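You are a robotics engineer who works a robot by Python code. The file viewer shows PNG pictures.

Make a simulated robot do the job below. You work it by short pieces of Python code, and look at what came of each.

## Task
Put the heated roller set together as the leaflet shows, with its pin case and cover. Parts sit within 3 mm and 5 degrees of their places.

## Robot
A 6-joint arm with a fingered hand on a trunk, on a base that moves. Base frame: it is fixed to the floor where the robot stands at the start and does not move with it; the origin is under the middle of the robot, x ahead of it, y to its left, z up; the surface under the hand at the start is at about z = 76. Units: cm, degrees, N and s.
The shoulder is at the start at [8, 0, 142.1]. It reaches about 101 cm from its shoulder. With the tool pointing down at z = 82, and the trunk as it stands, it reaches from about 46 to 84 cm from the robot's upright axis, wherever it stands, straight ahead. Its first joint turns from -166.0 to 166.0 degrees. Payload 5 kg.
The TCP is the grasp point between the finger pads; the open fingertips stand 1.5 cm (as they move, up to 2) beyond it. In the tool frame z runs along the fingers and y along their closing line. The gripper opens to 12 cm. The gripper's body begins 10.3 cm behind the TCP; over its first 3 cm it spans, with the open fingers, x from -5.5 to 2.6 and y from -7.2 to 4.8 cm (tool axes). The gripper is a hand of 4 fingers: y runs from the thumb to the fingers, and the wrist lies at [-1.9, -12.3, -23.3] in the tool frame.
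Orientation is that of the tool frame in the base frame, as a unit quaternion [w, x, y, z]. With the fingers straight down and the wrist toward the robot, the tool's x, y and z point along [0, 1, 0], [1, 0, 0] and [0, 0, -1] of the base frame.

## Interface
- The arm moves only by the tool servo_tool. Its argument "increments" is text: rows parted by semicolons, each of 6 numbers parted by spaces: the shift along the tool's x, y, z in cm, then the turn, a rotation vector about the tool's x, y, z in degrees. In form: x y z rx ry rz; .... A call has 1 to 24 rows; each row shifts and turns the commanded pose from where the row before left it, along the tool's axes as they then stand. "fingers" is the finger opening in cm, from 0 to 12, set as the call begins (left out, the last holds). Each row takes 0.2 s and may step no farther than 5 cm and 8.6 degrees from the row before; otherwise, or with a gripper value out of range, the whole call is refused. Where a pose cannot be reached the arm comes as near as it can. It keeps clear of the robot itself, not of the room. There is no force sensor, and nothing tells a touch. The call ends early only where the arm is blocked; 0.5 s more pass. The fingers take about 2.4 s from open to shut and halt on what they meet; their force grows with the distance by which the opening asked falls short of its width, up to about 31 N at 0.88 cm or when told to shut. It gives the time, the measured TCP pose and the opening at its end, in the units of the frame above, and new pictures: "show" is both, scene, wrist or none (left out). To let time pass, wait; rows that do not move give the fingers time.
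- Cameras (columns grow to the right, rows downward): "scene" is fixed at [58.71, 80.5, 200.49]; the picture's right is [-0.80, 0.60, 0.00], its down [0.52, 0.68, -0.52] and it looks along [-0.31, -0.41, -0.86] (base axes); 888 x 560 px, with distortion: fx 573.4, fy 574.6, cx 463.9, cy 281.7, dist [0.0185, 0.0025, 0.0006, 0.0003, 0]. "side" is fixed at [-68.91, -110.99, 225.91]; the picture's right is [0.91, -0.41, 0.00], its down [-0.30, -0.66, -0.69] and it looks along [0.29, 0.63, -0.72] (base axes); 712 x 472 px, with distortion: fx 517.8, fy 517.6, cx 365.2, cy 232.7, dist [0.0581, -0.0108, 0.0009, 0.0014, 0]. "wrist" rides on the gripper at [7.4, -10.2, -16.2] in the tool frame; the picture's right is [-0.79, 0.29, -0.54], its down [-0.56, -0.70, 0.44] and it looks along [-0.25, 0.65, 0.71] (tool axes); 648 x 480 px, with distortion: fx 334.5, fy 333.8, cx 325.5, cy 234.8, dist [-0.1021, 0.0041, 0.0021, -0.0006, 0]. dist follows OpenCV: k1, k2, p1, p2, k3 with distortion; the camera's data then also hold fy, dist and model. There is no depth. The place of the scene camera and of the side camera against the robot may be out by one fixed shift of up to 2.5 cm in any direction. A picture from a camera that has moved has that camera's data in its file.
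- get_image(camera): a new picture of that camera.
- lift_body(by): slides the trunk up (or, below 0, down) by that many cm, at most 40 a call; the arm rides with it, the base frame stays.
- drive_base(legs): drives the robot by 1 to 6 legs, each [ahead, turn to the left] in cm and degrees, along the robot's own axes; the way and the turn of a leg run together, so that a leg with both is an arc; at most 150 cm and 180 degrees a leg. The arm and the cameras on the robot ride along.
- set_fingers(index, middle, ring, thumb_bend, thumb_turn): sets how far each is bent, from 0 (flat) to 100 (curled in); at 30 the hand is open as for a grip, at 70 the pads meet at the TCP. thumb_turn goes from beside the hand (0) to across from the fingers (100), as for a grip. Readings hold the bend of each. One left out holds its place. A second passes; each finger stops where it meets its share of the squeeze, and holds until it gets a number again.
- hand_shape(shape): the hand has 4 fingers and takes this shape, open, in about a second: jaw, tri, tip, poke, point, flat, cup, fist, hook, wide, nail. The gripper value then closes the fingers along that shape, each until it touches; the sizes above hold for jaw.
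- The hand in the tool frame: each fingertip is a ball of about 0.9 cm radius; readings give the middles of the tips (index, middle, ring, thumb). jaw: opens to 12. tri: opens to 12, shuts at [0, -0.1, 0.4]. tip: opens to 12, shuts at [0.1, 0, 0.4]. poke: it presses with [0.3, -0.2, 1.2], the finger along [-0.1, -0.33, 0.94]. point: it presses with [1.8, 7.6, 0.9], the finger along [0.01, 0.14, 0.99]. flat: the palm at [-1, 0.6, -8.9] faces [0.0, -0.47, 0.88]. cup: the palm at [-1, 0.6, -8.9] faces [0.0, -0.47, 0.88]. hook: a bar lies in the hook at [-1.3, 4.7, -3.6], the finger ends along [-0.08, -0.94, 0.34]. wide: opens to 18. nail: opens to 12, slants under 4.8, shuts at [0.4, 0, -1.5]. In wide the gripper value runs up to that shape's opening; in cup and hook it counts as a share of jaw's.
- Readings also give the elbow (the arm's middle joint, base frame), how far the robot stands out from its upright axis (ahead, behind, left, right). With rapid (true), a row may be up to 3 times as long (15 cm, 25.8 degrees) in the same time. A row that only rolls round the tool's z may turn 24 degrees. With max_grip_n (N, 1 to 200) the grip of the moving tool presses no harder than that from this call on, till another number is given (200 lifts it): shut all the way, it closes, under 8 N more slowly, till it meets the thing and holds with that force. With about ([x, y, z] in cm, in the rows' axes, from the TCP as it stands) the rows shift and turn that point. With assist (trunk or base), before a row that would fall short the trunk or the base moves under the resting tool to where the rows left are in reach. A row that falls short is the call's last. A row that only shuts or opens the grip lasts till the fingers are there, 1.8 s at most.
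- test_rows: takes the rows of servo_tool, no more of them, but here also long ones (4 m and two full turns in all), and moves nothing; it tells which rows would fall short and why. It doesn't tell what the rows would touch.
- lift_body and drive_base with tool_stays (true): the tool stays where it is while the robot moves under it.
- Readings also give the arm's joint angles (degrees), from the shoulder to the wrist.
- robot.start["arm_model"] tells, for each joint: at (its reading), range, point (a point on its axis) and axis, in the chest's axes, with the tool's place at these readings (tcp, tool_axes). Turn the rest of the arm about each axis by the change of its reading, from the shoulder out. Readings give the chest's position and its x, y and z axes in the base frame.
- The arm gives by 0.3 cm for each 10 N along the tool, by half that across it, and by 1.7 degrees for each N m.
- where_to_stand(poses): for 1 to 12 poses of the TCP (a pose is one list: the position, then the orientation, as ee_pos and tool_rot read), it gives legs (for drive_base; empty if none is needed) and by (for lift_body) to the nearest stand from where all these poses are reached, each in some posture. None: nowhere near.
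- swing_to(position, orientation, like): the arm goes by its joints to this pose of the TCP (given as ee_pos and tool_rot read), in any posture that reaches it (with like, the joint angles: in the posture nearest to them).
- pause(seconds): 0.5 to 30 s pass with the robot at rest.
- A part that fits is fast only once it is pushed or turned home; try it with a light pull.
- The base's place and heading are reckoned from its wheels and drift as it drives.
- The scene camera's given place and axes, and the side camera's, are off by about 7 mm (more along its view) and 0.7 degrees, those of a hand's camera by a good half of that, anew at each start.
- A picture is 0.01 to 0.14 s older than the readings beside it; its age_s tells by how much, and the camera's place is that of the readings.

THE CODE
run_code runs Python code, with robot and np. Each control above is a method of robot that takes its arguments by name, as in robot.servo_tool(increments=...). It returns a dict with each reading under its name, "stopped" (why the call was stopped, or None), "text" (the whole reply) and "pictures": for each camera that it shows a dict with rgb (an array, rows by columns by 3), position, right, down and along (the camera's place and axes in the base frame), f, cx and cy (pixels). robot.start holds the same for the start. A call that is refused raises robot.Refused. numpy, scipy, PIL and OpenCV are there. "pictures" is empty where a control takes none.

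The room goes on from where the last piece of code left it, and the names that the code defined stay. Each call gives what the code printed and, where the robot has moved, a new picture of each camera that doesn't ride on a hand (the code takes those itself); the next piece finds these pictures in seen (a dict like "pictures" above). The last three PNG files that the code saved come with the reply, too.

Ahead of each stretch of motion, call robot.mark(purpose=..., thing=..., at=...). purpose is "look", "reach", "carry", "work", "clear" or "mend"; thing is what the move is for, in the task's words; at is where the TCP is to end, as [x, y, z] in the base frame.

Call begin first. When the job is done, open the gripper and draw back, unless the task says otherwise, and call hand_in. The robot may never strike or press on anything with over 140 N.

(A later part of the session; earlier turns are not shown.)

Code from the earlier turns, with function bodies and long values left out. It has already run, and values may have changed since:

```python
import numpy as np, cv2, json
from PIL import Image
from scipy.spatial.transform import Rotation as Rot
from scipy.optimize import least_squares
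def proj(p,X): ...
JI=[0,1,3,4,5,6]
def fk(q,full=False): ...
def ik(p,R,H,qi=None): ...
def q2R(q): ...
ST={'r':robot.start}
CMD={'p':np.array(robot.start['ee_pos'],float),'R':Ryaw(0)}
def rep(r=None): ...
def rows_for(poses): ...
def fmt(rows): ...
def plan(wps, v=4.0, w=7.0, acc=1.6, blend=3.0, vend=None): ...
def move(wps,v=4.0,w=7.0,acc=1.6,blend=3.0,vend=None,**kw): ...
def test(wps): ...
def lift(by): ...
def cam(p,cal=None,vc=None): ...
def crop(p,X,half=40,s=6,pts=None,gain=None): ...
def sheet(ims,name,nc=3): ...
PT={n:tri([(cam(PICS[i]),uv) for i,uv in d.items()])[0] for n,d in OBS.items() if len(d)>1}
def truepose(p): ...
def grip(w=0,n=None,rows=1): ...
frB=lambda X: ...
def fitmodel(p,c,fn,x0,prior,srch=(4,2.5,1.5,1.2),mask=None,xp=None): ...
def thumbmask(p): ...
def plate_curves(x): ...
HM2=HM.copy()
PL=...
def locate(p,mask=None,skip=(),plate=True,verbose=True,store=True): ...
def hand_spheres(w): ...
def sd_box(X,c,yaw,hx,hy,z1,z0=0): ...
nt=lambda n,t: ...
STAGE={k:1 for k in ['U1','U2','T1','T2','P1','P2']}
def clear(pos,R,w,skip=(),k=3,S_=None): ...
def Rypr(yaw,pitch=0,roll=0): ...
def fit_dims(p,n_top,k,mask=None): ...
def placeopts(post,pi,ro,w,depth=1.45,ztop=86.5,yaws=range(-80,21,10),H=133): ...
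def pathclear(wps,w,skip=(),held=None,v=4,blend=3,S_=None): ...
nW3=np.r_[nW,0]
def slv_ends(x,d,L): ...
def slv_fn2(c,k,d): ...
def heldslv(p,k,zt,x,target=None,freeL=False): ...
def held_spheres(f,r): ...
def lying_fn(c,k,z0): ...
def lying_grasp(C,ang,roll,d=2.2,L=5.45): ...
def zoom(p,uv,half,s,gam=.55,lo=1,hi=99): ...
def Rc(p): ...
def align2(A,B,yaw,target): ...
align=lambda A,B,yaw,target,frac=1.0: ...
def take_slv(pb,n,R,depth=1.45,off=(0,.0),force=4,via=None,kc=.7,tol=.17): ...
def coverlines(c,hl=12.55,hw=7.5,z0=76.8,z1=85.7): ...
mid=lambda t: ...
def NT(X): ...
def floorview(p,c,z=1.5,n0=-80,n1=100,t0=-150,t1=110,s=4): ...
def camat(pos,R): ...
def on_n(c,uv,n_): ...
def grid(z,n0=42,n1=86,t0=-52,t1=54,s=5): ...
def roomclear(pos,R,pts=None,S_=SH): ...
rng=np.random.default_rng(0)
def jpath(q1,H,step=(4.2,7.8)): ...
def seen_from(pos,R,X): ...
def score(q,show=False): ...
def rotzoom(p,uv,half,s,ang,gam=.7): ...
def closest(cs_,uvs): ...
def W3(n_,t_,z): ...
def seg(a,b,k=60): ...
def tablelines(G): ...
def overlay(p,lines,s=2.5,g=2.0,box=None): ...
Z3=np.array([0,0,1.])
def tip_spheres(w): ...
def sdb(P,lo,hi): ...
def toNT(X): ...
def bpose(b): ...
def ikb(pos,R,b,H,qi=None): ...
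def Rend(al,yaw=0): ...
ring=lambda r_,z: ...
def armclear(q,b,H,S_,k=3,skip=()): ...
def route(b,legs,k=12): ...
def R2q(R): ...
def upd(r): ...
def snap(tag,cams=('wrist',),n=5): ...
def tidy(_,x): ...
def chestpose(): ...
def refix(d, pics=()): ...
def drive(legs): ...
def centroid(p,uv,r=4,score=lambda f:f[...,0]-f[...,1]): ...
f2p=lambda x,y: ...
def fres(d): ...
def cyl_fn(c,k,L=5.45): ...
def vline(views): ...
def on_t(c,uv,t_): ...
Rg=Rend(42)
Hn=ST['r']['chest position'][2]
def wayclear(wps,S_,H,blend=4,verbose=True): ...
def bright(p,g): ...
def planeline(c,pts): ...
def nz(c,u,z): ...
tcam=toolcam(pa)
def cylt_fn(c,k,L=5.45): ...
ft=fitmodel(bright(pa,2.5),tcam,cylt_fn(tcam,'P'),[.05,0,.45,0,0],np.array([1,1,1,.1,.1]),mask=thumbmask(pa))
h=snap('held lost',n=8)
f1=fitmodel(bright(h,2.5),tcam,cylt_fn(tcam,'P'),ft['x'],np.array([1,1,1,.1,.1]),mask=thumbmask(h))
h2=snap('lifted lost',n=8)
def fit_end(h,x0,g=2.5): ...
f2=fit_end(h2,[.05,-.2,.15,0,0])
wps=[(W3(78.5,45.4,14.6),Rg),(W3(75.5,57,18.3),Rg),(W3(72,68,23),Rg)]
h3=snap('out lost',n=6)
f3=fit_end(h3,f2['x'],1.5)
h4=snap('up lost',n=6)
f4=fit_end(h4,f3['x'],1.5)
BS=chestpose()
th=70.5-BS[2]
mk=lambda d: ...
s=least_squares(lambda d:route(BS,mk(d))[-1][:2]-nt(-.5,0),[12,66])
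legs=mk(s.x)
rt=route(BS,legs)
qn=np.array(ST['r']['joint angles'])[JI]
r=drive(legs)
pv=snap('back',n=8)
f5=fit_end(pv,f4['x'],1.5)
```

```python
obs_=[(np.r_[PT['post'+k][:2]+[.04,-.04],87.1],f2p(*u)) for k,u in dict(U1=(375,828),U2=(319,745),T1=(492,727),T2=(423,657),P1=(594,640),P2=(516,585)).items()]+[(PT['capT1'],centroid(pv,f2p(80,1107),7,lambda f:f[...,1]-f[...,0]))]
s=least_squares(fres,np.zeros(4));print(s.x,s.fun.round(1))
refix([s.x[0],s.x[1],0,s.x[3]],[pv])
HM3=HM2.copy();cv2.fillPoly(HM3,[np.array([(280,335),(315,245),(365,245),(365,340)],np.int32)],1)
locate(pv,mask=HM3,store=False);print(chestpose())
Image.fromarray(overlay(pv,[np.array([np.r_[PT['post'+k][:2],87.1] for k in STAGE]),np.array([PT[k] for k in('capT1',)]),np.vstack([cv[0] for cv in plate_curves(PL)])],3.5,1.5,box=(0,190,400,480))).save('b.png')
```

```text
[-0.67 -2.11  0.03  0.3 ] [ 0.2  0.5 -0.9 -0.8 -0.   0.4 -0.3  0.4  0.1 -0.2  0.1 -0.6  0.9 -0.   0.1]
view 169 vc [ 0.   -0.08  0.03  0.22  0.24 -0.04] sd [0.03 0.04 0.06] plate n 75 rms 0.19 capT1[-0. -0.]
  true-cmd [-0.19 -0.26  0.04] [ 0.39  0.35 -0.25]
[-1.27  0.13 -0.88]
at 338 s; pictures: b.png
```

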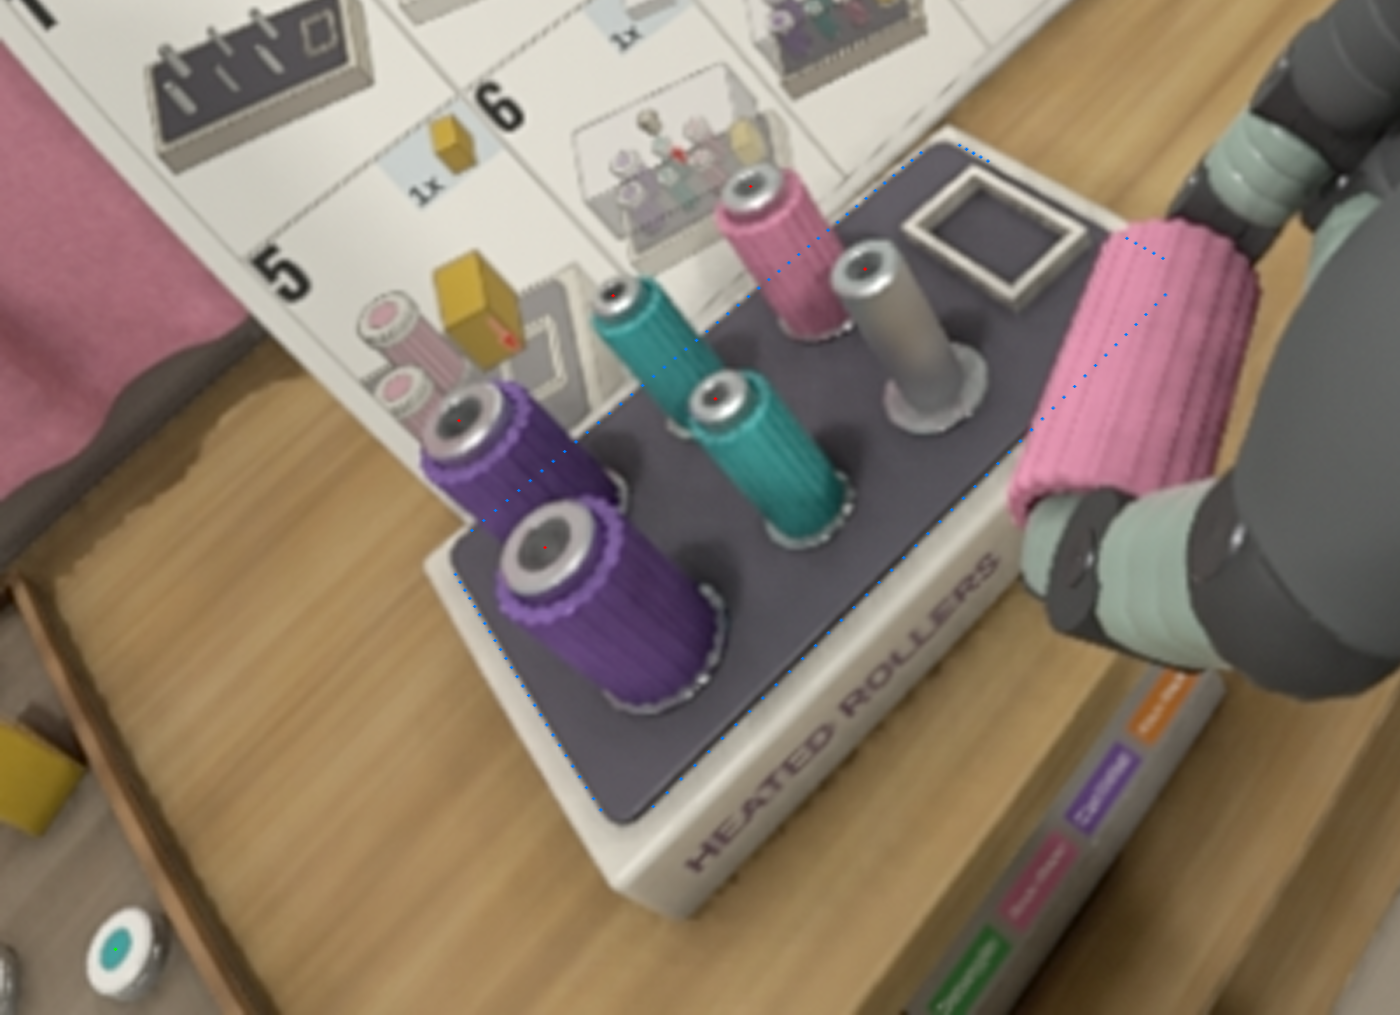

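```python
BS=chestpose()
def reach(pos,R,H=133):
    T,Rb=bpose(BS);pos=Rb.T@(pos-T);R=Rb.T@R
    az=np.degrees(np.arctan2(pos[1],pos[0]-8));dy=np.degrees(np.arctan2(R[1,1],R[0,1]))-az
    q,e=ik(pos,R,H,np.array([-az+dy*.3,30,80,dy*.6,-80,-dy*.7]));return ('el%d w%d'%(q[2],q[4])) if e<.05 else '--'
def Rlay(ang,al):
    y=-np.array([np.cos(np.radians(ang)),np.sin(np.radians(ang)),0]);fw=np.array([-y[1],y[0],0]);z=np.cos(np.radians(al))*fw-np.sin(np.radians(al))*Z3;return np.c_[np.cross(y,z),y,z]
print(Rlay(90,42).round(2),CMD['R'].round(2))
for spot in ((53,-8),(54,-7),(53,-5),(55,-8)):
  for ang in (65,80):
    C=np.r_[spot,76.8+1.58];g,R=lying_grasp(C,ang,-40,d=2.0);S_=hand_spheres(4.2);X=g+S_[:,:3]@R.T
    Rl=Rlay(ang,62);S2_=tip_spheres(7.3)
    print(spot,ang,clear(g,R,4.2,k=2),round((X[:,2]-S_[:,3]-76.8).min(),2),reach(g,R),'| lay',clear(C,Rl,7,k=2,S_=S2_),ikb(C,Rl,BS,133)[0].round())
for ro in (50,45):
    for yaw in (-45,-35,-25,-15,-5):
        R=Rypr(yaw,0,ro);g=np.r_[PT['postP1'][:2],86.5-2.0]-R@[0,0,.45];S_=hand_spheres(3.7);X=g+S_[:,:3]@R.T
        print(ro,yaw,clear(g,R,3.7,['postP1'],2),round((X[:,2]-S_[:,3]).min(),1),reach(g,R),reach(g+[0,0,8.5],R))
```

```text
[[ 0.67 -0.    0.74]
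 [-0.   -1.   -0.  ]
 [ 0.74 -0.   -0.67]] [[ 0.67  0.01  0.74]
 [ 0.01 -1.    0.01]
 [ 0.74  0.   -0.67]]
(53, -8) 65 [(3.63, 'cover'), (4.54, 'capT1')] -0.05 el97 w-90 | lay [(5.33, 'capT1'), (7.49, 'capU2')] [ -13.    5.  101.  -47. -104.  124.]
(53, -8) 80 [(4.11, 'cover'), (5.01, 'capU2')] -0.05 el105 w-79 | lay [(4.17, 'capT1'), (8.46, 'capU2')] [-11.  -2. 108. -44. -93. 112.]
(54, -7) 65 [(2.58, 'cover'), (4.07, 'capU2')] -0.05 el95 w-91 | lay [(4.99, 'capT1'), (6.26, 'capU2')] [ -14.    6.   99.  -47. -105.  125.]
(54, -7) 80 [(2.84, 'cover'), (3.96, 'capU2')] -0.05 el103 w-80 | lay [(3.91, 'capT1'), (7.27, 'capU2')] [-12.   0. 106. -44. -94. 113.]
(53, -5) 65 [(1.45, 'cover'), (3.98, 'capU2')] -0.05 el96 w-93 | lay [(5.89, 'cover'), (7.0, 'capU2')] [ -17.    6.  100.  -47. -107.  127.]
(53, -5) 80 [(1.45, 'cover'), (4.31, 'capU2')] -0.05 el104 w-82 | lay [(6.0, 'capT1'), (6.59, 'cover')] [-15.  -1. 107. -45. -96. 115.]
(55, -8) 65 [(2.95, 'capU1'), (3.13, 'cover')] -0.05 el94 w-89 | lay [(3.6, 'capT1'), (5.6, 'capU2')] [ -12.    7.   98.  -47. -103.  124.]
(55, -8) 80 [(3.42, 'cover'), (3.69, 'capU2')] -0.05 el102 w-79 | lay [(2.5, 'capT1'), (6.53, 'capU2')] [-10.   1. 105. -44. -93. 111.]
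50 -45 [(1.17, 'postP2'), (3.32, 'postT1')] 82.7 el91 w-90 el102 w-97
50 -35 [(0.62, 'postP2'), (3.78, 'postT1')] 82.7 el83 w-96 el94 w-103
50 -25 [(0.25, 'postP2'), (3.44, 'postT1')] 82.7 el74 w-102 el86 w-108
50 -15 [(-0.01, 'postP2'), (2.95, 'postT1')] 82.7 el64 w-107 el77 w-114
50 -5 [(-0.5, 'postP2'), (2.46, 'postT1')] 82.7 el54 w-111 --
45 -45 [(1.04, 'postP2'), (3.32, 'postT1')] 82.8 el95 w-90 el105 w-98
45 -35 [(0.53, 'postP2'), (3.78, 'postT1')] 82.8 el87 w-96 el97 w-103
45 -25 [(0.22, 'postP2'), (3.38, 'postT1')] 82.8 el79 w-102 el90 w-108
45 -15 [(0.06, 'postP2'), (2.89, 'postT1')] 82.8 el70 w-107 el82 w-114
45 -5 [(-0.56, 'postP2'), (2.39, 'postT1')] 82.8 el61 w-111 --
at 338 s; pictures: none, as the robot has not moved
```

```python
f5x=(f3['x']+f4['x']+f5['x'])/3;print(f5x)
a_=np.array([f5x[3],1,f5x[4]]);a_/=np.linalg.norm(a_);wv=np.cross(a_,[0,1,0]);Rl=Rlay(78,62)@Rot.from_rotvec(wv).as_matrix();print(Rl@a_)
LC=np.r_[53,-8,76.8+1.58];pos=LC-Rl@f5x[:3]+[0,0,17+.9]
test([(pos,Rl)])
robot.mark(purpose='mend',thing='pink sleeve',at=tidy(0,pos-[0,0,17.8]))
move([(pos,Rl)],v=3.4,acc=1.1)
pv=snap('over tray');locate(pv,mask=HM3,plate=False,store=False)
lift(-17)
h=snap('lay');locate(h,mask=HM3,plate=False,store=False);f6=fit_end(h,f5x,1.5);a0,R0=truepose(h);print('centre',a0+R0@f6['x'][:3],'axis',R0@np.array([f6['x'][3],1,f6['x'][4]]))
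o=snap('lay',('scene',),n=8);cs=cam(o)
fsn=fitmodel(o,cs,cyl_fn(cs,'P'),np.r_[a0+R0@f6['x'][:3],np.radians(78),0],np.array([.5,.5,.5,.1,.1]),srch=(2,1.5,1.2,1));print(fsn['x'],fsn['n'])
sheet([crop(h,(320,305),75,4,[f6['E'],f6['M']]),crop(o,LC,25,12,[fsn['E'],fsn['M']])],'a.png',2)
```

```text
[ 0.24 -0.19 -0.22 -0.04  0.11]
[-0.21 -0.98 -0.  ]
would fall short: row 4, 5, 6, 7, 8, 9, 10, 11, 12 (row 4: the arm would meet the robot's body; short by 1.3 cm and 1.0 degrees; another posture of the arm reaches the last pose; with assist the robot looks for a place from which the rows are in reach)
fingertips at the last pose, as now bent (base frame): [[52.5, -12.1, 95.8], [49.3, -7.6, 100.9], [47.0, -6.8, 100.7], [53.8, -6.7, 95.4]]
t 339.3 pos [30.87, -26.97, 94.29] err [-21.98 -18.77  -1.71] rot err [  3.05 -14.91  10.73] w 3.77 H 149.76 stop None q [59.0, -32.4, 0.0, 123.3, 10.7, -36.9, 42.4]
view 170 vc [-0.01  0.08 -0.01  0.04 -0.01  0.02] sd [0.06 0.05 0.06] plate n 0 rms 0.00 capU1[-0. -0.] capT1[0.  0.1]
  true-cmd [-21.91 -18.63  -1.6 ] [  3.   -14.81  10.76]
t 341.7 pos [31.01, -26.94, 77.56] err [-21.84 -18.74  -1.44] rot err [  2.92 -15.04  10.71] w 4.01 H 132.8 stop None q [58.9, -32.4, 0.0, 123.5, 10.6, -36.9, 42.6]
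view 171 vc [0. 0. 0. 0. 0. 0.] sd [0.08 0.08 0.08] plate n 0 rms 0.00 
  true-cmd [-21.95 -18.66  -1.41] [  2.86 -14.95  10.7 ]
[ 0.31 -0.27 -0.28 -0.02  0.09] 0.19458942999413098 [4, 60, 9, 21, 30]
centre [ 30.95 -26.58  78.  ] axis [-0.01 -1.   -0.06]
[ 31.44 -25.48  79.23   1.52   0.07] [26, 60, 26, 26, 30]
at 342 s; pictures: scene, side, a.png
```

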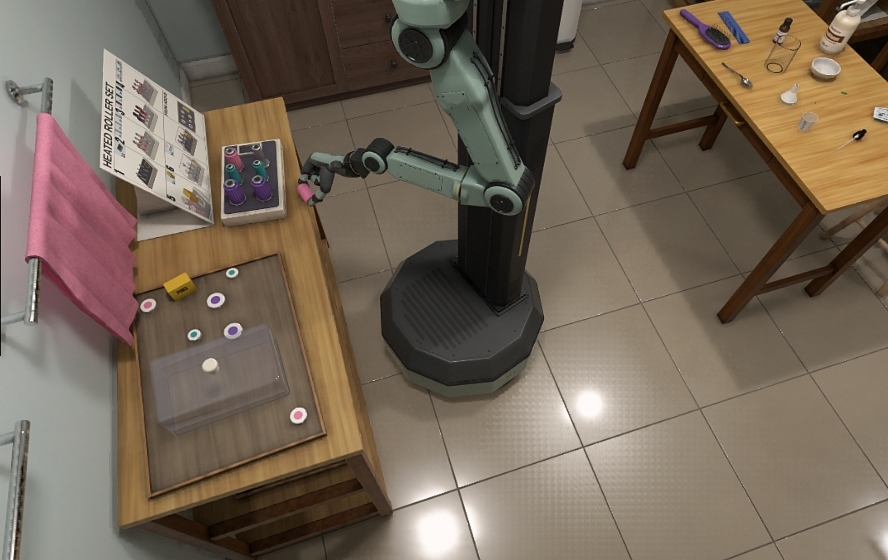

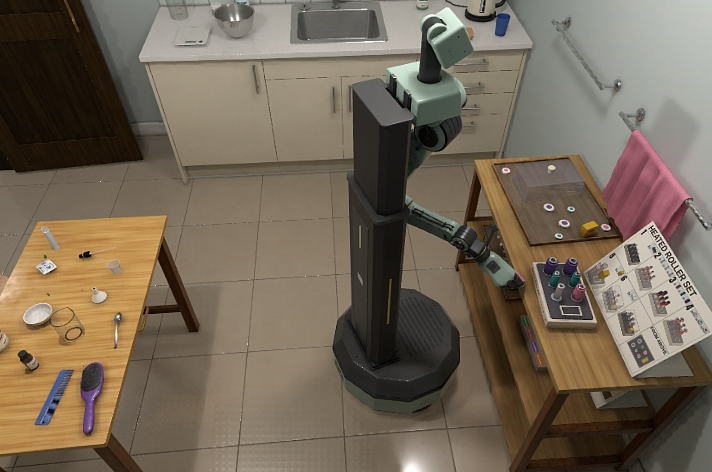

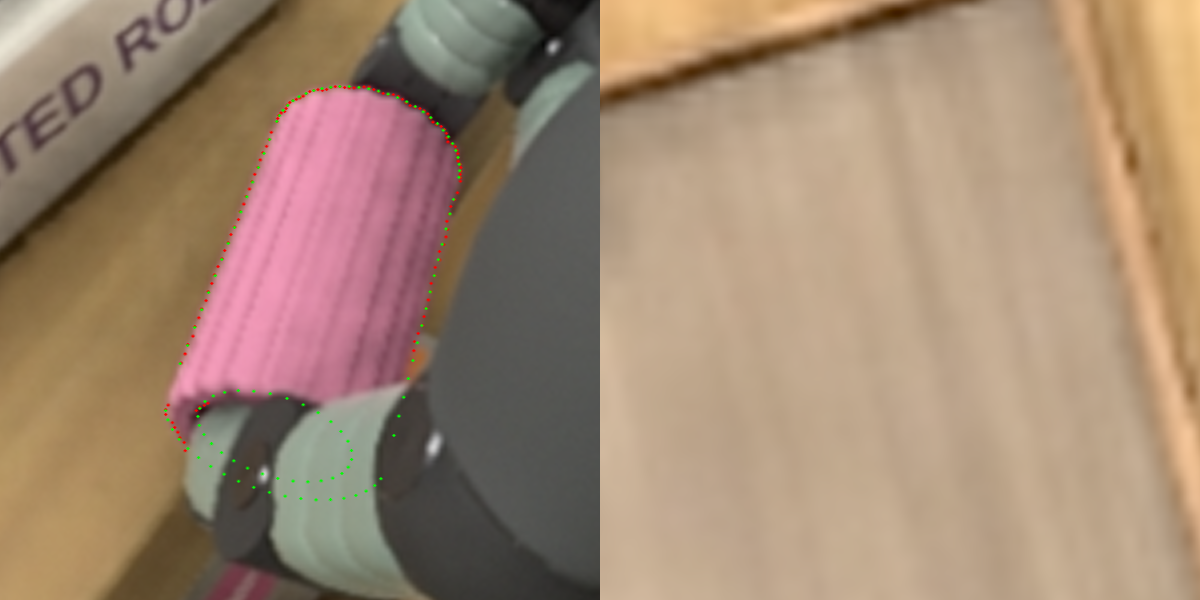

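```python
def resync():
    r=ST['r'];CMD['p']=np.array(r['ee_pos'],float);CMD['R']=q2R(r['tool_rot'])
resync()
def run(poses,**kw):
    r=None
    for i in range(0,len(poses),24):
        ch=poses[i:i+24]
        r=upd(robot.servo_tool(increments=fmt(rows_for(ch)),**kw))
        CMD['p'],CMD['R']=ch[-1][0].copy(),ch[-1][1].copy()
        if r['stopped'] or np.linalg.norm(np.array(r['ee_pos'])-CMD['p'])>1.3 or np.degrees(Rot.from_matrix(q2R(r['tool_rot'])@CMD['R'].T).magnitude())>2.5:
            print('STOPPED',r['text']);rep();resync();raise Exception('move fell short')
    rep();return r
def test(wps,strict=True):
    ps=plan(wps);ps=ps[::-int(np.ceil(len(ps)/24))][::-1]
    tx=robot.test_rows(increments=fmt(rows_for(ps)))['text'];ok=tx.startswith('every row')
    if not ok:
        print(tx.split('\n')[0][:260])
        if strict: raise Exception('path not in reach')
    return ok
Hn=ST['r']['chest position'][2];qn=np.array(ST['r']['joint angles'])[JI];T0,R0=bpose(BS)
pos=LC-Rl@f5x[:3]+[0,0,.9];q1,_=ikb(pos,Rl,BS,Hn);print(qn,q1.round())
S4=np.vstack([tip_spheres(4),[[.2,y_,-.2,1.6] for y_ in(-2,0,2)]])
def baseclear(ps,S_):
    m=9
    for P_,R_ in ps:
        X=P_+S_[:,:3]@R_.T;m=min(m,(sd_box(X,np.array(frB([0,-2.2]))[:2].ravel()[:2] if np.ndim(frB([0,-2.2]))==1 else frB([0,-2.2])[0][:2],-25.6,8,13.2,81.2)-S_[:,3]).min())
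    return round(m,2)
for mid_,Rm in (([37,-24,89],Rlay(100,68)),([40,-22,90],Rlay(105,72)),([38,-20,87],Rlay(110,75)),([42,-24,92],Rlay(95,70))):
    w=[(CMD['p']+[0,0,4.5],CMD['R']),(np.array(mid_,float),Rm),(pos+[-1,-1,4],Rl),(pos,Rl)]
    print(mid_,ikb(np.array(mid_,float),Rm,BS,Hn,qn)[0].round(),test(w,False),baseclear(plan(w,v=1.5),S4));pathclear(w,4,S_=S4)
```

```text
[ 58.9 -32.4 123.5  10.6 -36.9  42.6] [-14.   0. 105. -51. -97. 114.]
would fall short: row 2, 3, 4, 5, 6, 7, 8, 9, 10, 11, 12, 13, 14 (row 2: the arm would meet the robot's body; short by 0.3 cm and 0.0 degrees; another posture of the arm reaches the last pose; with assist the robot looks for a place from which the rows are in 
Traceback (most recent call last):
  File "code151", line 30, in <module>
    print(mid_,ikb(np.array(mid_,float),Rm,BS,Hn,qn)[0].round(),test(w,False),baseclear(plan(w,v=1.5),S4));pathclear(w,4,S_=S4)
                                                                              ~~~~~~~~~^^^^^^^^^^^^^^^^^^
  File "code151", line 26, in baseclear
    X=P_+S_[:,:3]@R_.T;m=min(m,(sd_box(X,np.array(frB([0,-2.2]))[:2].ravel()[:2] if np.ndim(frB([0,-2.2]))==1 else frB([0,-2.2])[0][:2],-25.6,8,13.2,81.2)-S_[:,3]).min())
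                                                                                            ~~~^^^^^^^^^^
  File "code19", line 35, in <lambda>
    frB=lambda X:np.array(X)@BR.T+BO
                 ~~~~~~~~~~~^~~~~
ValueError: matmul: Input operand 1 has a mismatch in its core dimension 0, with gufunc signature (n?,k),(k,m?)->(n?,m?) (size 3 is different from 2)
at 342 s; pictures: scene, side
```

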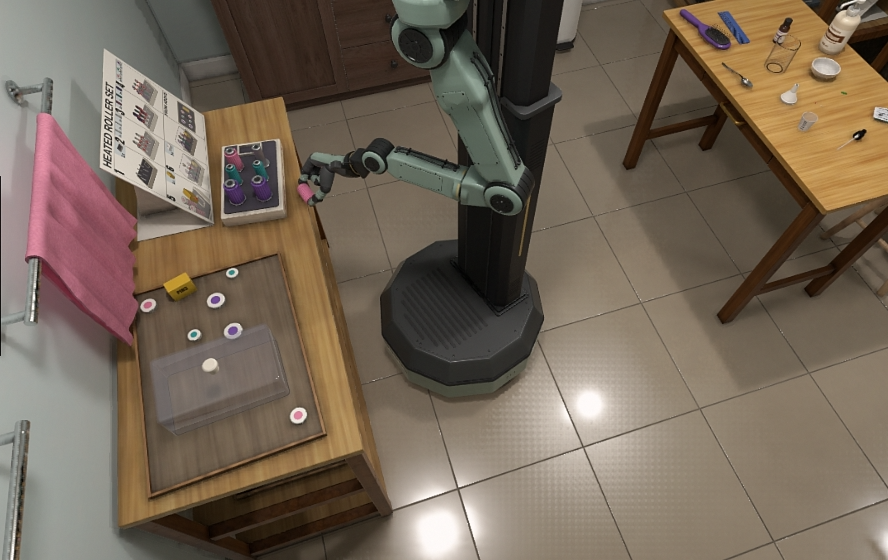

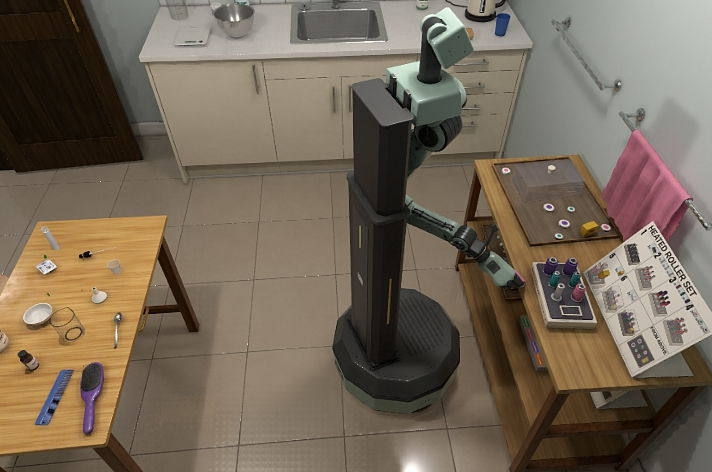

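```python
PC=frB([0,-2.2,0])[:2]
def baseclear(ps,S_): return round(min((sd_box(P_+S_[:,:3]@R_.T,PC,-25.6,8,13.2,81.2)-S_[:,3]).min() for P_,R_ in ps),2)
for m1,R1,m2,R2 in (([33,-25,80.5],Rlay(95,66),[42,-15,83],Rlay(100,80)),([33,-25,80.5],Rlay(98,70),[41,-16,83],Rlay(110,85)),([33.5,-25,81],Rlay(95,70),[44,-16,83.5],Rlay(95,78)),([33.5,-25,81],Rlay(90,70),[44,-16,83.5],Rlay(85,78))):
    w=[(np.array(m1,float),R1),(np.array(m2,float),R2),(pos+[-1,-1,3],Rl),(pos,Rl)]
    ps=plan(w,v=1.5);q=qn;qs=[]
    for P_,R_ in ps: q,e=ikb(P_,R_,BS,Hn,q);qs.append(q)
    print(np.array(qs)[::5,:2].round().tolist(),test(w,False),baseclear(ps,S4));pathclear(w,4,S_=S4)
```

```text
would fall short: row 2, 3, 4, 5, 6, 7, 8, 9, 10, 11, 12, 13, 14 (row 2: the arm would meet the robot's body; short by 0.9 cm and 5.0 degrees; another posture of the arm reaches the last pose; with assist the robot looks for a place from which the rows are in 
[[55.0, -31.0], [31.0, -23.0], [12.0, -14.0], [-3.0, -8.0], [-13.0, -0.0]] False 0.4
[((3.36, 0.26), 'postU1'), ((5.05, 0.96), 'capT1'), ((6.05, 0.13), 'postT1'), ((8.46, 0.96), 'capU1'), ((9.21, 0.09), 'postP1')]
would fall short: row 2, 3, 4, 5, 6, 7, 8, 9, 10, 11, 12, 13, 14, 15, 16 (row 2: the arm would meet the robot's body; short by 0.7 cm and 4.0 degrees; another posture of the arm reaches the last pose; with assist the robot looks for a place from which the rows
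[[56.0, -31.0], [34.0, -22.0], [16.0, -14.0], [0.0, -9.0], [-12.0, -1.0]] False 0.42
[((2.86, 0.29), 'postU1'), ((5.05, 0.96), 'capT1'), ((5.69, 0.12), 'postT1'), ((8.46, 0.96), 'capU1'), ((9.0, 0.08), 'postP1')]
would fall short: row 2, 3, 4, 5, 6, 7, 8, 9, 10, 11, 12, 13, 14 (row 2: the arm would meet the robot's body; short by 0.9 cm and 4.0 degrees; another posture of the arm reaches the last pose; with assist the robot looks for a place from which the rows are in 
[[54.0, -31.0], [30.0, -20.0], [13.0, -12.0], [-1.0, -6.0], [-13.0, -0.0]] False -0.33
[((2.35, 0.3), 'postU1'), ((5.05, 0.96), 'capT1'), ((5.48, 0.13), 'postT1'), ((8.46, 0.96), 'capU1'), ((8.52, 0.39), 'postU2')]
would fall short: row 1, 2, 3, 4, 5, 6, 7, 8, 9, 10, 11, 12, 13 (row 1: the arm would meet the robot's body; short by 0.3 cm and 2.0 degrees; another posture of the arm reaches the last pose; with assist the robot looks for a place from which the rows are in r
[[53.0, -31.0], [26.0, -19.0], [10.0, -10.0], [-3.0, -4.0], [-13.0, -0.0]] False -0.15
[((2.79, 0.3), 'postU1'), ((5.05, 0.96), 'capT1'), ((5.81, 0.13), 'postT1'), ((8.46, 0.96), 'capU1'), ((9.01, 0.39), 'postU2')]
at 342 s; pictures: scene, side
```

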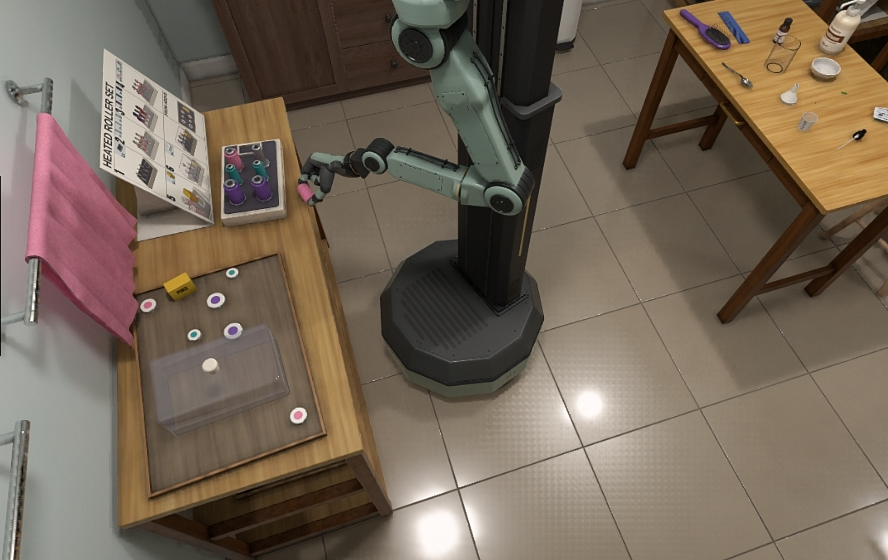

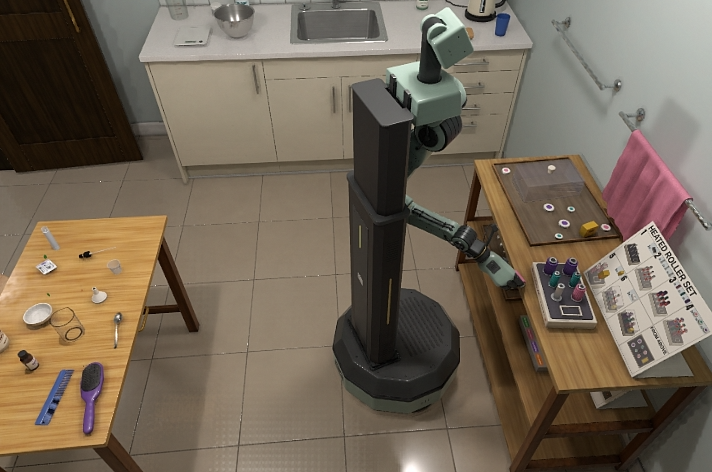

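```python
def fkb(q,H):
    a,R=fk(q);T,Rb=bpose(BS);return T+Rb@(a+[0,0,H]),Rot.from_matrix(Rb@R).as_matrix()
dq=np.linalg.norm(fkb(qn,Hn)[0]-CMD['p']);print(dq)
res=[];qe,_=ikb(pos+[-1,-1,3],Rl,BS,Hn,q1);q00,_=ikb(CMD['p'],CMD['R'],BS,Hn,qn)
for it in range(1500):
    qm=(q00+qe)/2+rng.normal(size=6)*[12,10,10,15,15,15]+[5,8,5,0,0,0]
    qs=[(1-u)**2*q00+2*u*(1-u)*qm+u*u*qe for u in np.linspace(0,1,16)[1:]]
    ex=min(np.sin(np.radians(q[1]))*np.cos(np.radians(q[0]))-(-.272+.08*min(1,i/4)) for i,q in enumerate(qs))
    if ex<0: continue
    ps=[fkb(q,Hn) for q in qs]
    zt=min(((P_+S4[:,:3]@R_.T)[:,2]-S4[:,3]).min()-(76.3+min(2,.5*(i+1))) for i,(P_,R_) in enumerate(ps))
    if zt<0: continue
    cl_=min(baseclear(ps,S4),min(clear(P_,R_,4,k=1,S_=S4)[0][0] for P_,R_ in ps))
    L_=sum(np.linalg.norm(b[0]-a[0])+.3*np.degrees(Rot.from_matrix(a[1].T@b[1]).magnitude()) for a,b in zip(ps,ps[1:]))
    if cl_>2: res.append((L_,cl_,qm,ps))
res.sort(key=lambda r:r[0]);print(len(res))
for r_ in res[:3]:
    w=[r_[3][i] for i in (2,5,8,11,14)]+[(pos,Rl)]
    print(round(r_[0]),r_[1],r_[2].round(),np.array([a for a,b in w]).round().tolist(),test(w,False))
```

```text
0.0723636606076593
0
at 342 s; pictures: none, as the robot has not moved
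```

```python
res=[];cnt=[0,0,0]
for it in range(2500):
    qa=q00+np.array([0,12,4,0,-8,0])+rng.normal(size=6)*[6,6,8,10,12,10];qb=(q00+qe)/2+[0,12,8,0,-10,0]+rng.normal(size=6)*[12,8,10,15,15,15]
    qs=[(1-u)**3*q00+3*u*(1-u)**2*qa+3*u*u*(1-u)*qb+u**3*qe for u in np.linspace(0,1,19)[1:]]
    if min(np.sin(np.radians(q[1]))*np.cos(np.radians(q[0]))-(-.275+.05*min(1,i/4)) for i,q in enumerate(qs))<0: cnt[0]+=1;continue
    ps=[fkb(q,Hn) for q in qs]
    if min(((P_+S4[:,:3]@R_.T)[:,2]-S4[:,3]).min()-(76.3+min(2,.5*(i+1))) for i,(P_,R_) in enumerate(ps))<0: cnt[1]+=1;continue
    cl_=min(baseclear(ps,S4),min(clear(P_,R_,4,k=1,S_=S4)[0][0] for P_,R_ in ps[:12]))
    L_=sum(np.linalg.norm(b[0]-a[0])+.3*np.degrees(Rot.from_matrix(a[1].T@b[1]).magnitude()) for a,b in zip(ps,ps[1:]))
    if cl_>1.8: res.append((L_,cl_,qa,ps))
    else: cnt[2]+=1
res.sort(key=lambda r:r[0]);print(len(res),cnt)
for r_ in res[:4]:
    w=[r_[3][i] for i in (2,5,8,11,14,17)]+[(pos,Rl)]
    print(round(r_[0]),r_[1],r_[2].round(),np.array([a for a,b in w]).round().tolist(),test(w,False))
```

```text
6 [1463, 402, 629]
would fall short: row 4, 5, 6, 7, 8, 9, 10, 11, 12, 13, 14, 15 (row 4: the arm would meet the robot's body; short by 3.6 cm and 2.0 degrees; another posture of the arm reaches the last pose; with assist the robot looks for a place from which the rows are in re
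57 1.82 [ 65. -23. 142.   9. -51.  52.] [[33.0, -31.0, 86.0], [37.0, -32.0, 91.0], [41.0, -30.0, 92.0], [46.0, -26.0, 91.0], [51.0, -19.0, 87.0], [52.0, -9.0, 82.0], [53.0, -8.0, 79.0]] False
would fall short: row 5, 6, 7, 8, 9, 10, 11, 12, 13, 14, 15, 16 (row 5: the arm would meet the robot's body; short by 3.8 cm and 4.0 degrees; another posture of the arm reaches the last pose; with assist the robot looks for a place from which the rows are in r
60 2.09 [ 70. -22. 143.   4. -34.  36.] [[32.0, -33.0, 87.0], [36.0, -35.0, 92.0], [41.0, -33.0, 92.0], [47.0, -28.0, 90.0], [51.0, -19.0, 86.0], [52.0, -9.0, 82.0], [53.0, -8.0, 79.0]] False
71 2.13 [ 71. -23. 149.   6. -41.  60.] [[33.0, -34.0, 89.0], [37.0, -36.0, 94.0], [44.0, -35.0, 95.0], [51.0, -30.0, 92.0], [55.0, -20.0, 87.0], [52.0, -9.0, 82.0], [53.0, -8.0, 79.0]] True
would fall short: row 3, 4, 5, 6, 7, 8, 9, 10, 11, 12, 13, 14, 15, 16, 17, 18 (row 3: the arm would meet the robot's body; short by 0.4 cm and 0.0 degrees; another posture of the arm reaches the last pose; with assist the robot looks for a place from which the
72 2.34 [ 64. -16. 150.  22. -20.  52.] [[37.0, -33.0, 94.0], [43.0, -32.0, 99.0], [49.0, -27.0, 95.0], [52.0, -21.0, 89.0], [52.0, -15.0, 84.0], [52.0, -9.0, 82.0], [53.0, -8.0, 79.0]] False
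at 342 s; pictures: scene, side
```

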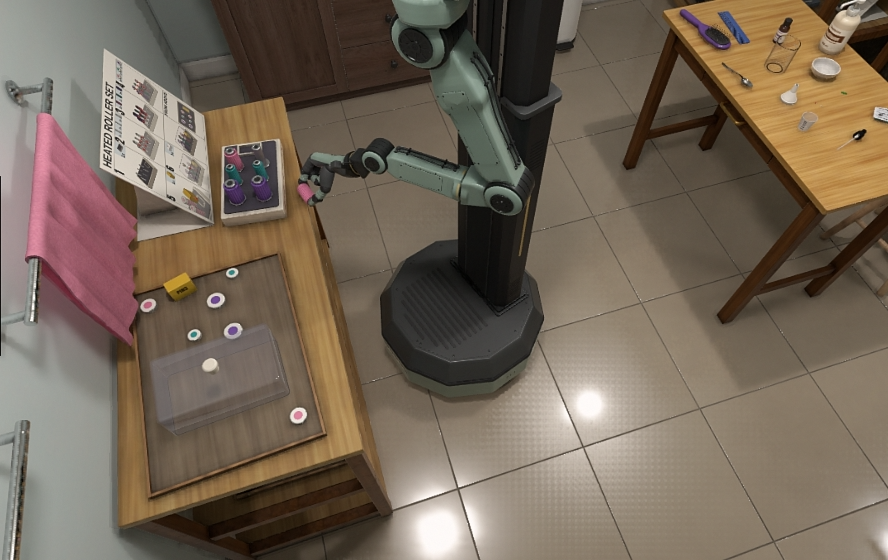

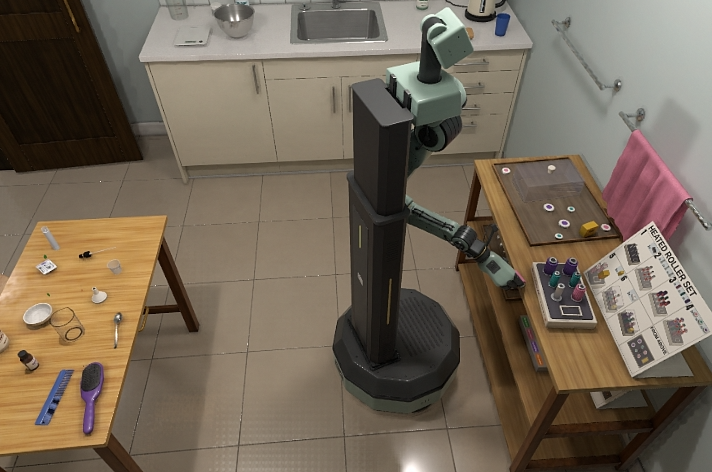

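```python
r_=res[2];w=[r_[3][i] for i in (2,5,8,11,14,17)]+[(pos,Rl)]
ps=plan(w,v=3.6,w=7,acc=1.1,blend=3);print(len(ps),baseclear(ps,S4));pathclear(w,4,S_=S4)
tx=robot.test_rows(increments=fmt(rows_for(ps[:24])))['text'];print(tx[:200]);assert tx.startswith('every row')
robot.mark(purpose='mend',thing='pink sleeve',at=tidy(0,pos-[0,0,.9]))
run(ps)
h=snap('lay');locate(h,mask=HM3,plate=False,store=False);f6=fit_end(h,f5x,1.5);a0,R0=truepose(h);print('centre',a0+R0@f6['x'][:3],'axis',R0@np.array([f6['x'][3],1,f6['x'][4]]))
o=snap('lay',('scene',),n=8);cs=cam(o)
sheet([crop(h,(320,305),75,4,[f6['E'],f6['M']]),crop(h,(300,240),300,1),crop(o,LC,25,12,[proj(cs,a0+R0@f6['x'][:3])])],'a.png',3)
```

```text
21 1.95
[((3.43, 0.2), 'postP1'), ((3.66, 0.18), 'postT1'), ((3.71, 0.59), 'postU2'), ((4.66, 0.2), 'postU1'), ((5.05, 0.98), 'capT1')]
every row is in reach
fingertips at the last pose, as now bent (base frame): [[52.5, -11.8, 78.8], [49.3, -7.3, 83.9], [47.0, -6.5, 83.6], [53.8, -6.4, 78.3]]
STOPPED time_s: 343.2
ee_pos: [33.27, -34.67, 89.36]
tool_rot: [0.093, 0.893, -0.066, 0.435]
gripper_width: 3.94
shape: tip
bend: [58.0, 98.0, 99.0, 55.0, 100.0]
fingertips: [[0.04, 2.58, 0.53], [-1.14, -0.32, -6.44], [-3.29, -0.74, -7.26], [0.08, -3.0, 0.27]]
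joint angles: [58.6, -25.4, 0.0, 132.2, 3.9, -41.6, 56.1]
elbow: [0.03, 11.86, 94.41]
out of reach, approached as far as the arm can: row 6 (row 6: the arm would meet the robot's body; short by 2.1 cm and 1.0 degrees)
joints allow a turn about the tool's z of: [0.0, -10.0]
trunk travel left (down, up): [-60.8, 23.2]
robot x, y, heading: [-1.08, 0.03, -1.7]
stands out: [37.8, 29.6, 33.8, 38.6]
chest position: [-1.12, -0.05, 132.7]
chest axes: [[0.9996, -0.027, 0.0], [0.027, 0.9996, -0.0001], [0.0, 0.0001, 1.0]]
t 343.2 pos [33.57, -34.0, 89.36] err [-19.28 -25.8   10.36] rot err [ -4.96 -23.86   4.86] w 3.94 H 132.7 stop None q [58.6, -25.4, 0.0, 132.2, 3.9, -41.6, 56.1]
Traceback (most recent call last):
  File "code155", line 5, in <module>
    run(ps)
    ~~~^^^^
  File "code151", line 11, in run
    print('STOPPED',r['text']);rep();resync();raise Exception('move fell short')
                                              ^^^^^^^^^^^^^^^^^^^^^^^^^^^^^^^^^^
Exception: move fell short
at 343 s; pictures: scene, side
```

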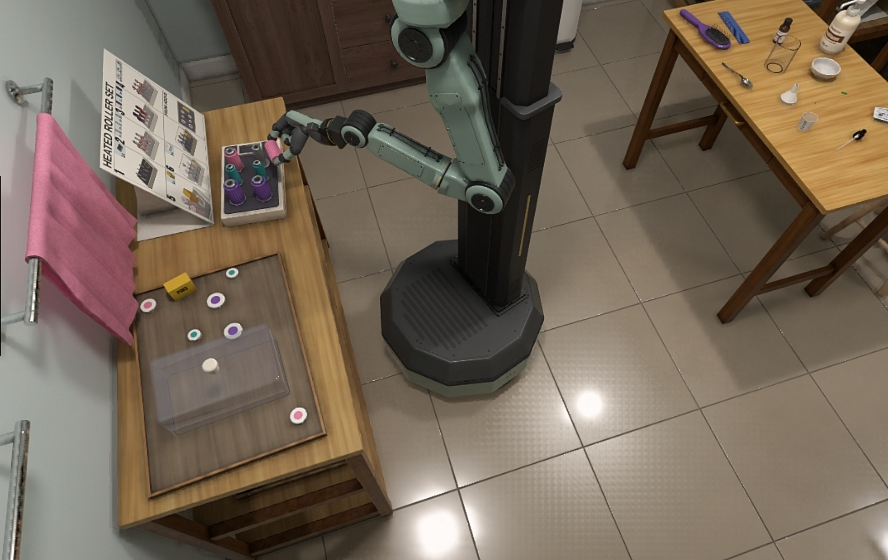

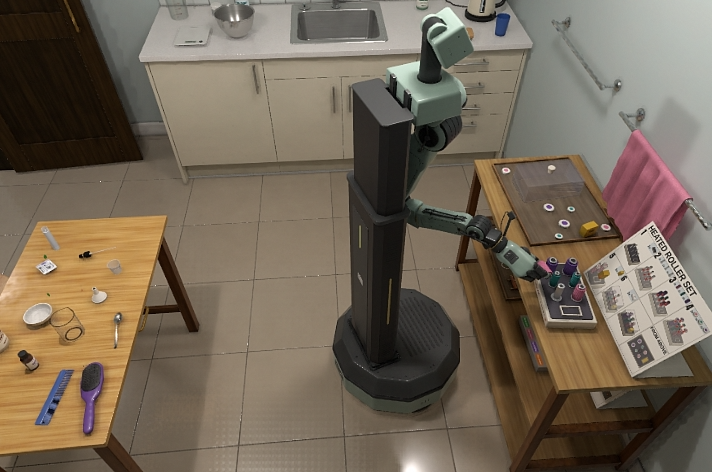

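```python
qn=np.array(ST['r']['joint angles'])[JI]
def elbowmargin(ps,H):
    q=np.array(ST['r']['joint angles'])[JI];o=[]
    for P_,R_ in ps:
        q,e=ikb(P_,R_,BS,H,q);el=fk(q,True)[2][2];o.append(np.hypot(max(el[0]+9,0),max(abs(el[1])-7,0))-11)
    return np.round(o,1)
w=[(np.array([39.5,-40,93.5]),Rlay(88,60)),(np.array([51,-26,93.]),Rlay(84,67)),(pos+[0,-1.5,4],Rl),(pos,Rl)]
ps=plan(w,v=3.4,w=7,acc=1.0,blend=4);em=elbowmargin(ps,132.7);print(len(ps),em,baseclear(ps,S4));pathclear(w,4,S_=S4,blend=4)
tx=robot.test_rows(increments=fmt(rows_for(ps[:24])))['text'];print(tx[:100]);assert tx.startswith('every row') and em[2:].min()>1.5
run(ps)
h=snap('lay');locate(h,mask=HM3,plate=False,store=False);f6=fit_end(h,f5x,1.5);a0,R0=truepose(h);print('centre',a0+R0@f6['x'][:3],'axis',R0@np.array([f6['x'][3],1,f6['x'][4]]))
o=snap('lay',('scene',),n=8);cs=cam(o)
sheet([crop(h,(320,305),75,4,[f6['E'],f6['M']]),crop(h,(300,240),300,1),crop(o,LC,25,12,[proj(cs,a0+R0@f6['x'][:3])])],'a.png',3)
```

```text
19 [-0.1  0.5  2.6  5.9  9.  10.1 10.8 11.7 12.9 14.1 14.1 12.8 11.6 10.8 10.5 10.5 10.3 10.1 10.1] 6.89
[((2.68, 0.03), 'postP1'), ((2.84, 0.03), 'postT1'), ((4.26, 0.0), 'postU1'), ((4.72, 0.4), 'postU2'), ((4.95, 0.29), 'postT2')]
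would fall short: row 1 (row 1: the arm would meet the robot's body; short by 0.5 cm and 1.0 degrees
Traceback (most recent call last):
  File "code156", line 9, in <module>
    tx=robot.test_rows(increments=fmt(rows_for(ps[:24])))['text'];print(tx[:100]);assert tx.startswith('every row') and em[2:].min()>1.5
                                                                                         ^^^^^^^^^^^^^^^^^^^^^^^^^^^^^^^^^^^^^^^^^^^^^^^
AssertionError
at 343 s; pictures: scene, side
```

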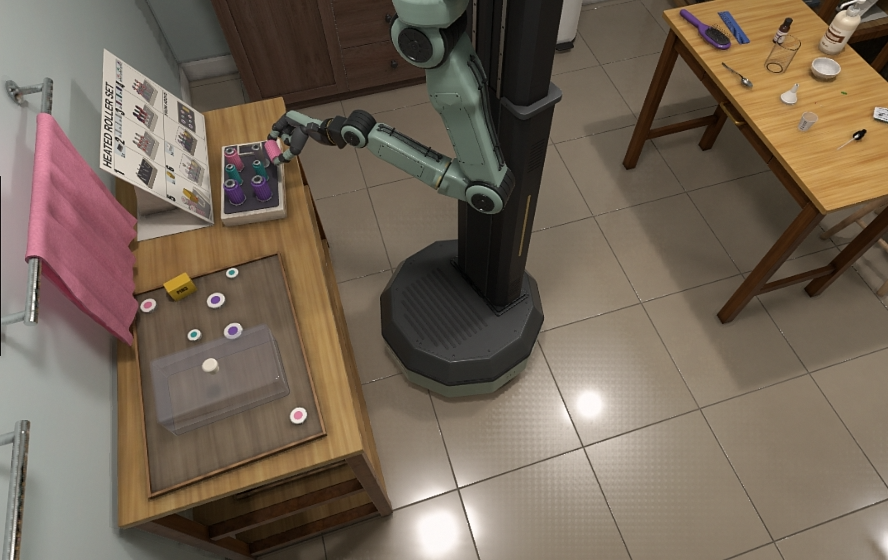

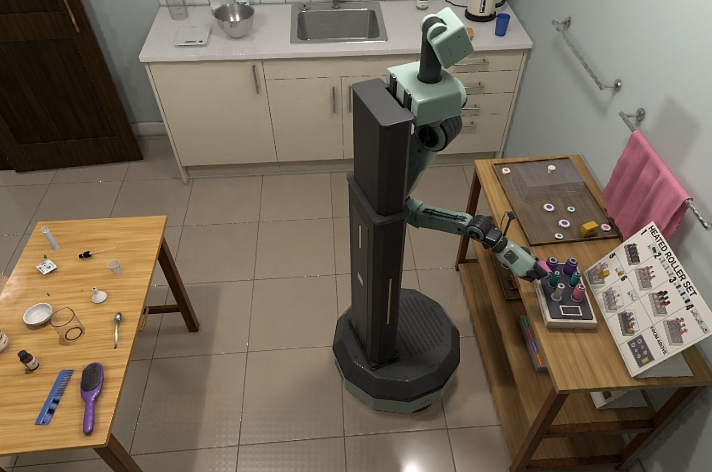

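```python
for m1,R1,acc in (([38.5,-41.5,93.3],Rlay(90,58),2.4),([37,-42.5,93],Rlay(90,56),2.4),([38,-42,92.5],Rlay(95,62),3.0)):
    w=[(np.array(m1),R1),(np.array([51,-26,93.]),Rlay(84,67)),(pos+[0,-1.5,4],Rl),(pos,Rl)]
    ps=plan(w,v=3.4,w=7,acc=acc,blend=4,vend=1.0);em=elbowmargin(ps,132.7);print(len(ps),em,baseclear(ps,S4));pathclear(w,4,S_=S4,blend=4)
    tx=robot.test_rows(increments=fmt(rows_for(ps[:24])))['text'];print(tx[:100])
    if tx.startswith('every row') and em.min()>.5: break
else: raise Exception('no path')
run(ps)
h=snap('lay');locate(h,mask=HM3,plate=False,store=False);f6=fit_end(h,f5x,1.5);a0,R0=truepose(h);print('centre',a0+R0@f6['x'][:3],'axis',R0@np.array([f6['x'][3],1,f6['x'][4]]))
o=snap('lay',('scene',),n=8);cs=cam(o)
sheet([crop(h,(320,305),75,4,[f6['E'],f6['M']]),crop(h,(300,240),300,1),crop(o,LC,25,12,[proj(cs,a0+R0@f6['x'][:3])])],'a.png',3)
```

```text
19 [ 0.4  2.9  6.   8.7  9.6 10.1 10.8 11.8 13.2 14.3 13.8 12.6 11.5 10.8 10.5 10.5 10.3 10.1 10.1] 7.19
[((2.56, 0.03), 'postP1'), ((2.86, 0.06), 'postT1'), ((4.39, 0.0), 'postU1'), ((4.66, 0.42), 'postU2'), ((4.8, 0.31), 'postT2')]
every row is in reach
fingertips at the last pose, as now bent (base frame): [[52.2, -11.7, 78.5], [
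19 [ 0.6  3.4  6.3  8.4  9.   9.4 10.2 11.3 12.8 14.1 14.  12.7 11.5 10.8 10.5 10.5 10.3 10.1 10.1] 7.2
[((2.5, 0.03), 'postP1'), ((3.0, 0.03), 'postT1'), ((4.53, 0.0), 'postU1'), ((4.56, 0.42), 'postU2'), ((4.64, 0.34), 'postT2')]
every row is in reach
fingertips at the last pose, as now bent (base frame): [[52.2, -11.7, 78.5], [
t 347.5 pos [52.44, -8.33, 78.69] err [-0.41 -0.13 -0.31] rot err [-0.18  0.1  -0.1 ] w 3.74 H 132.71 stop None q [-14.0, 0.0, 0.0, 104.4, -51.3, -97.1, 114.0]
view 173 vc [-0.03  0.01 -0.05  0.14 -0.05  0.01] sd [0.01 0.01 0.02] plate n 0 rms 0.00 capU1[0.  0.1] capU2[-0.  -0.1] capT1[0.1 0. ] capP1[-0.1  0. ]
  true-cmd [-0.35 -0.01 -0.25] [-0.06  0.22  0.06]
[ 0.39 -0.25 -0.57 -0.1   0.27] 0.26057092176714464 [9, 58, 7, 16, 30]
centre [52.65 -7.9  79.39] axis [-0.19 -1.01 -0.17]
at 347 s; pictures: scene, side, a.png
```

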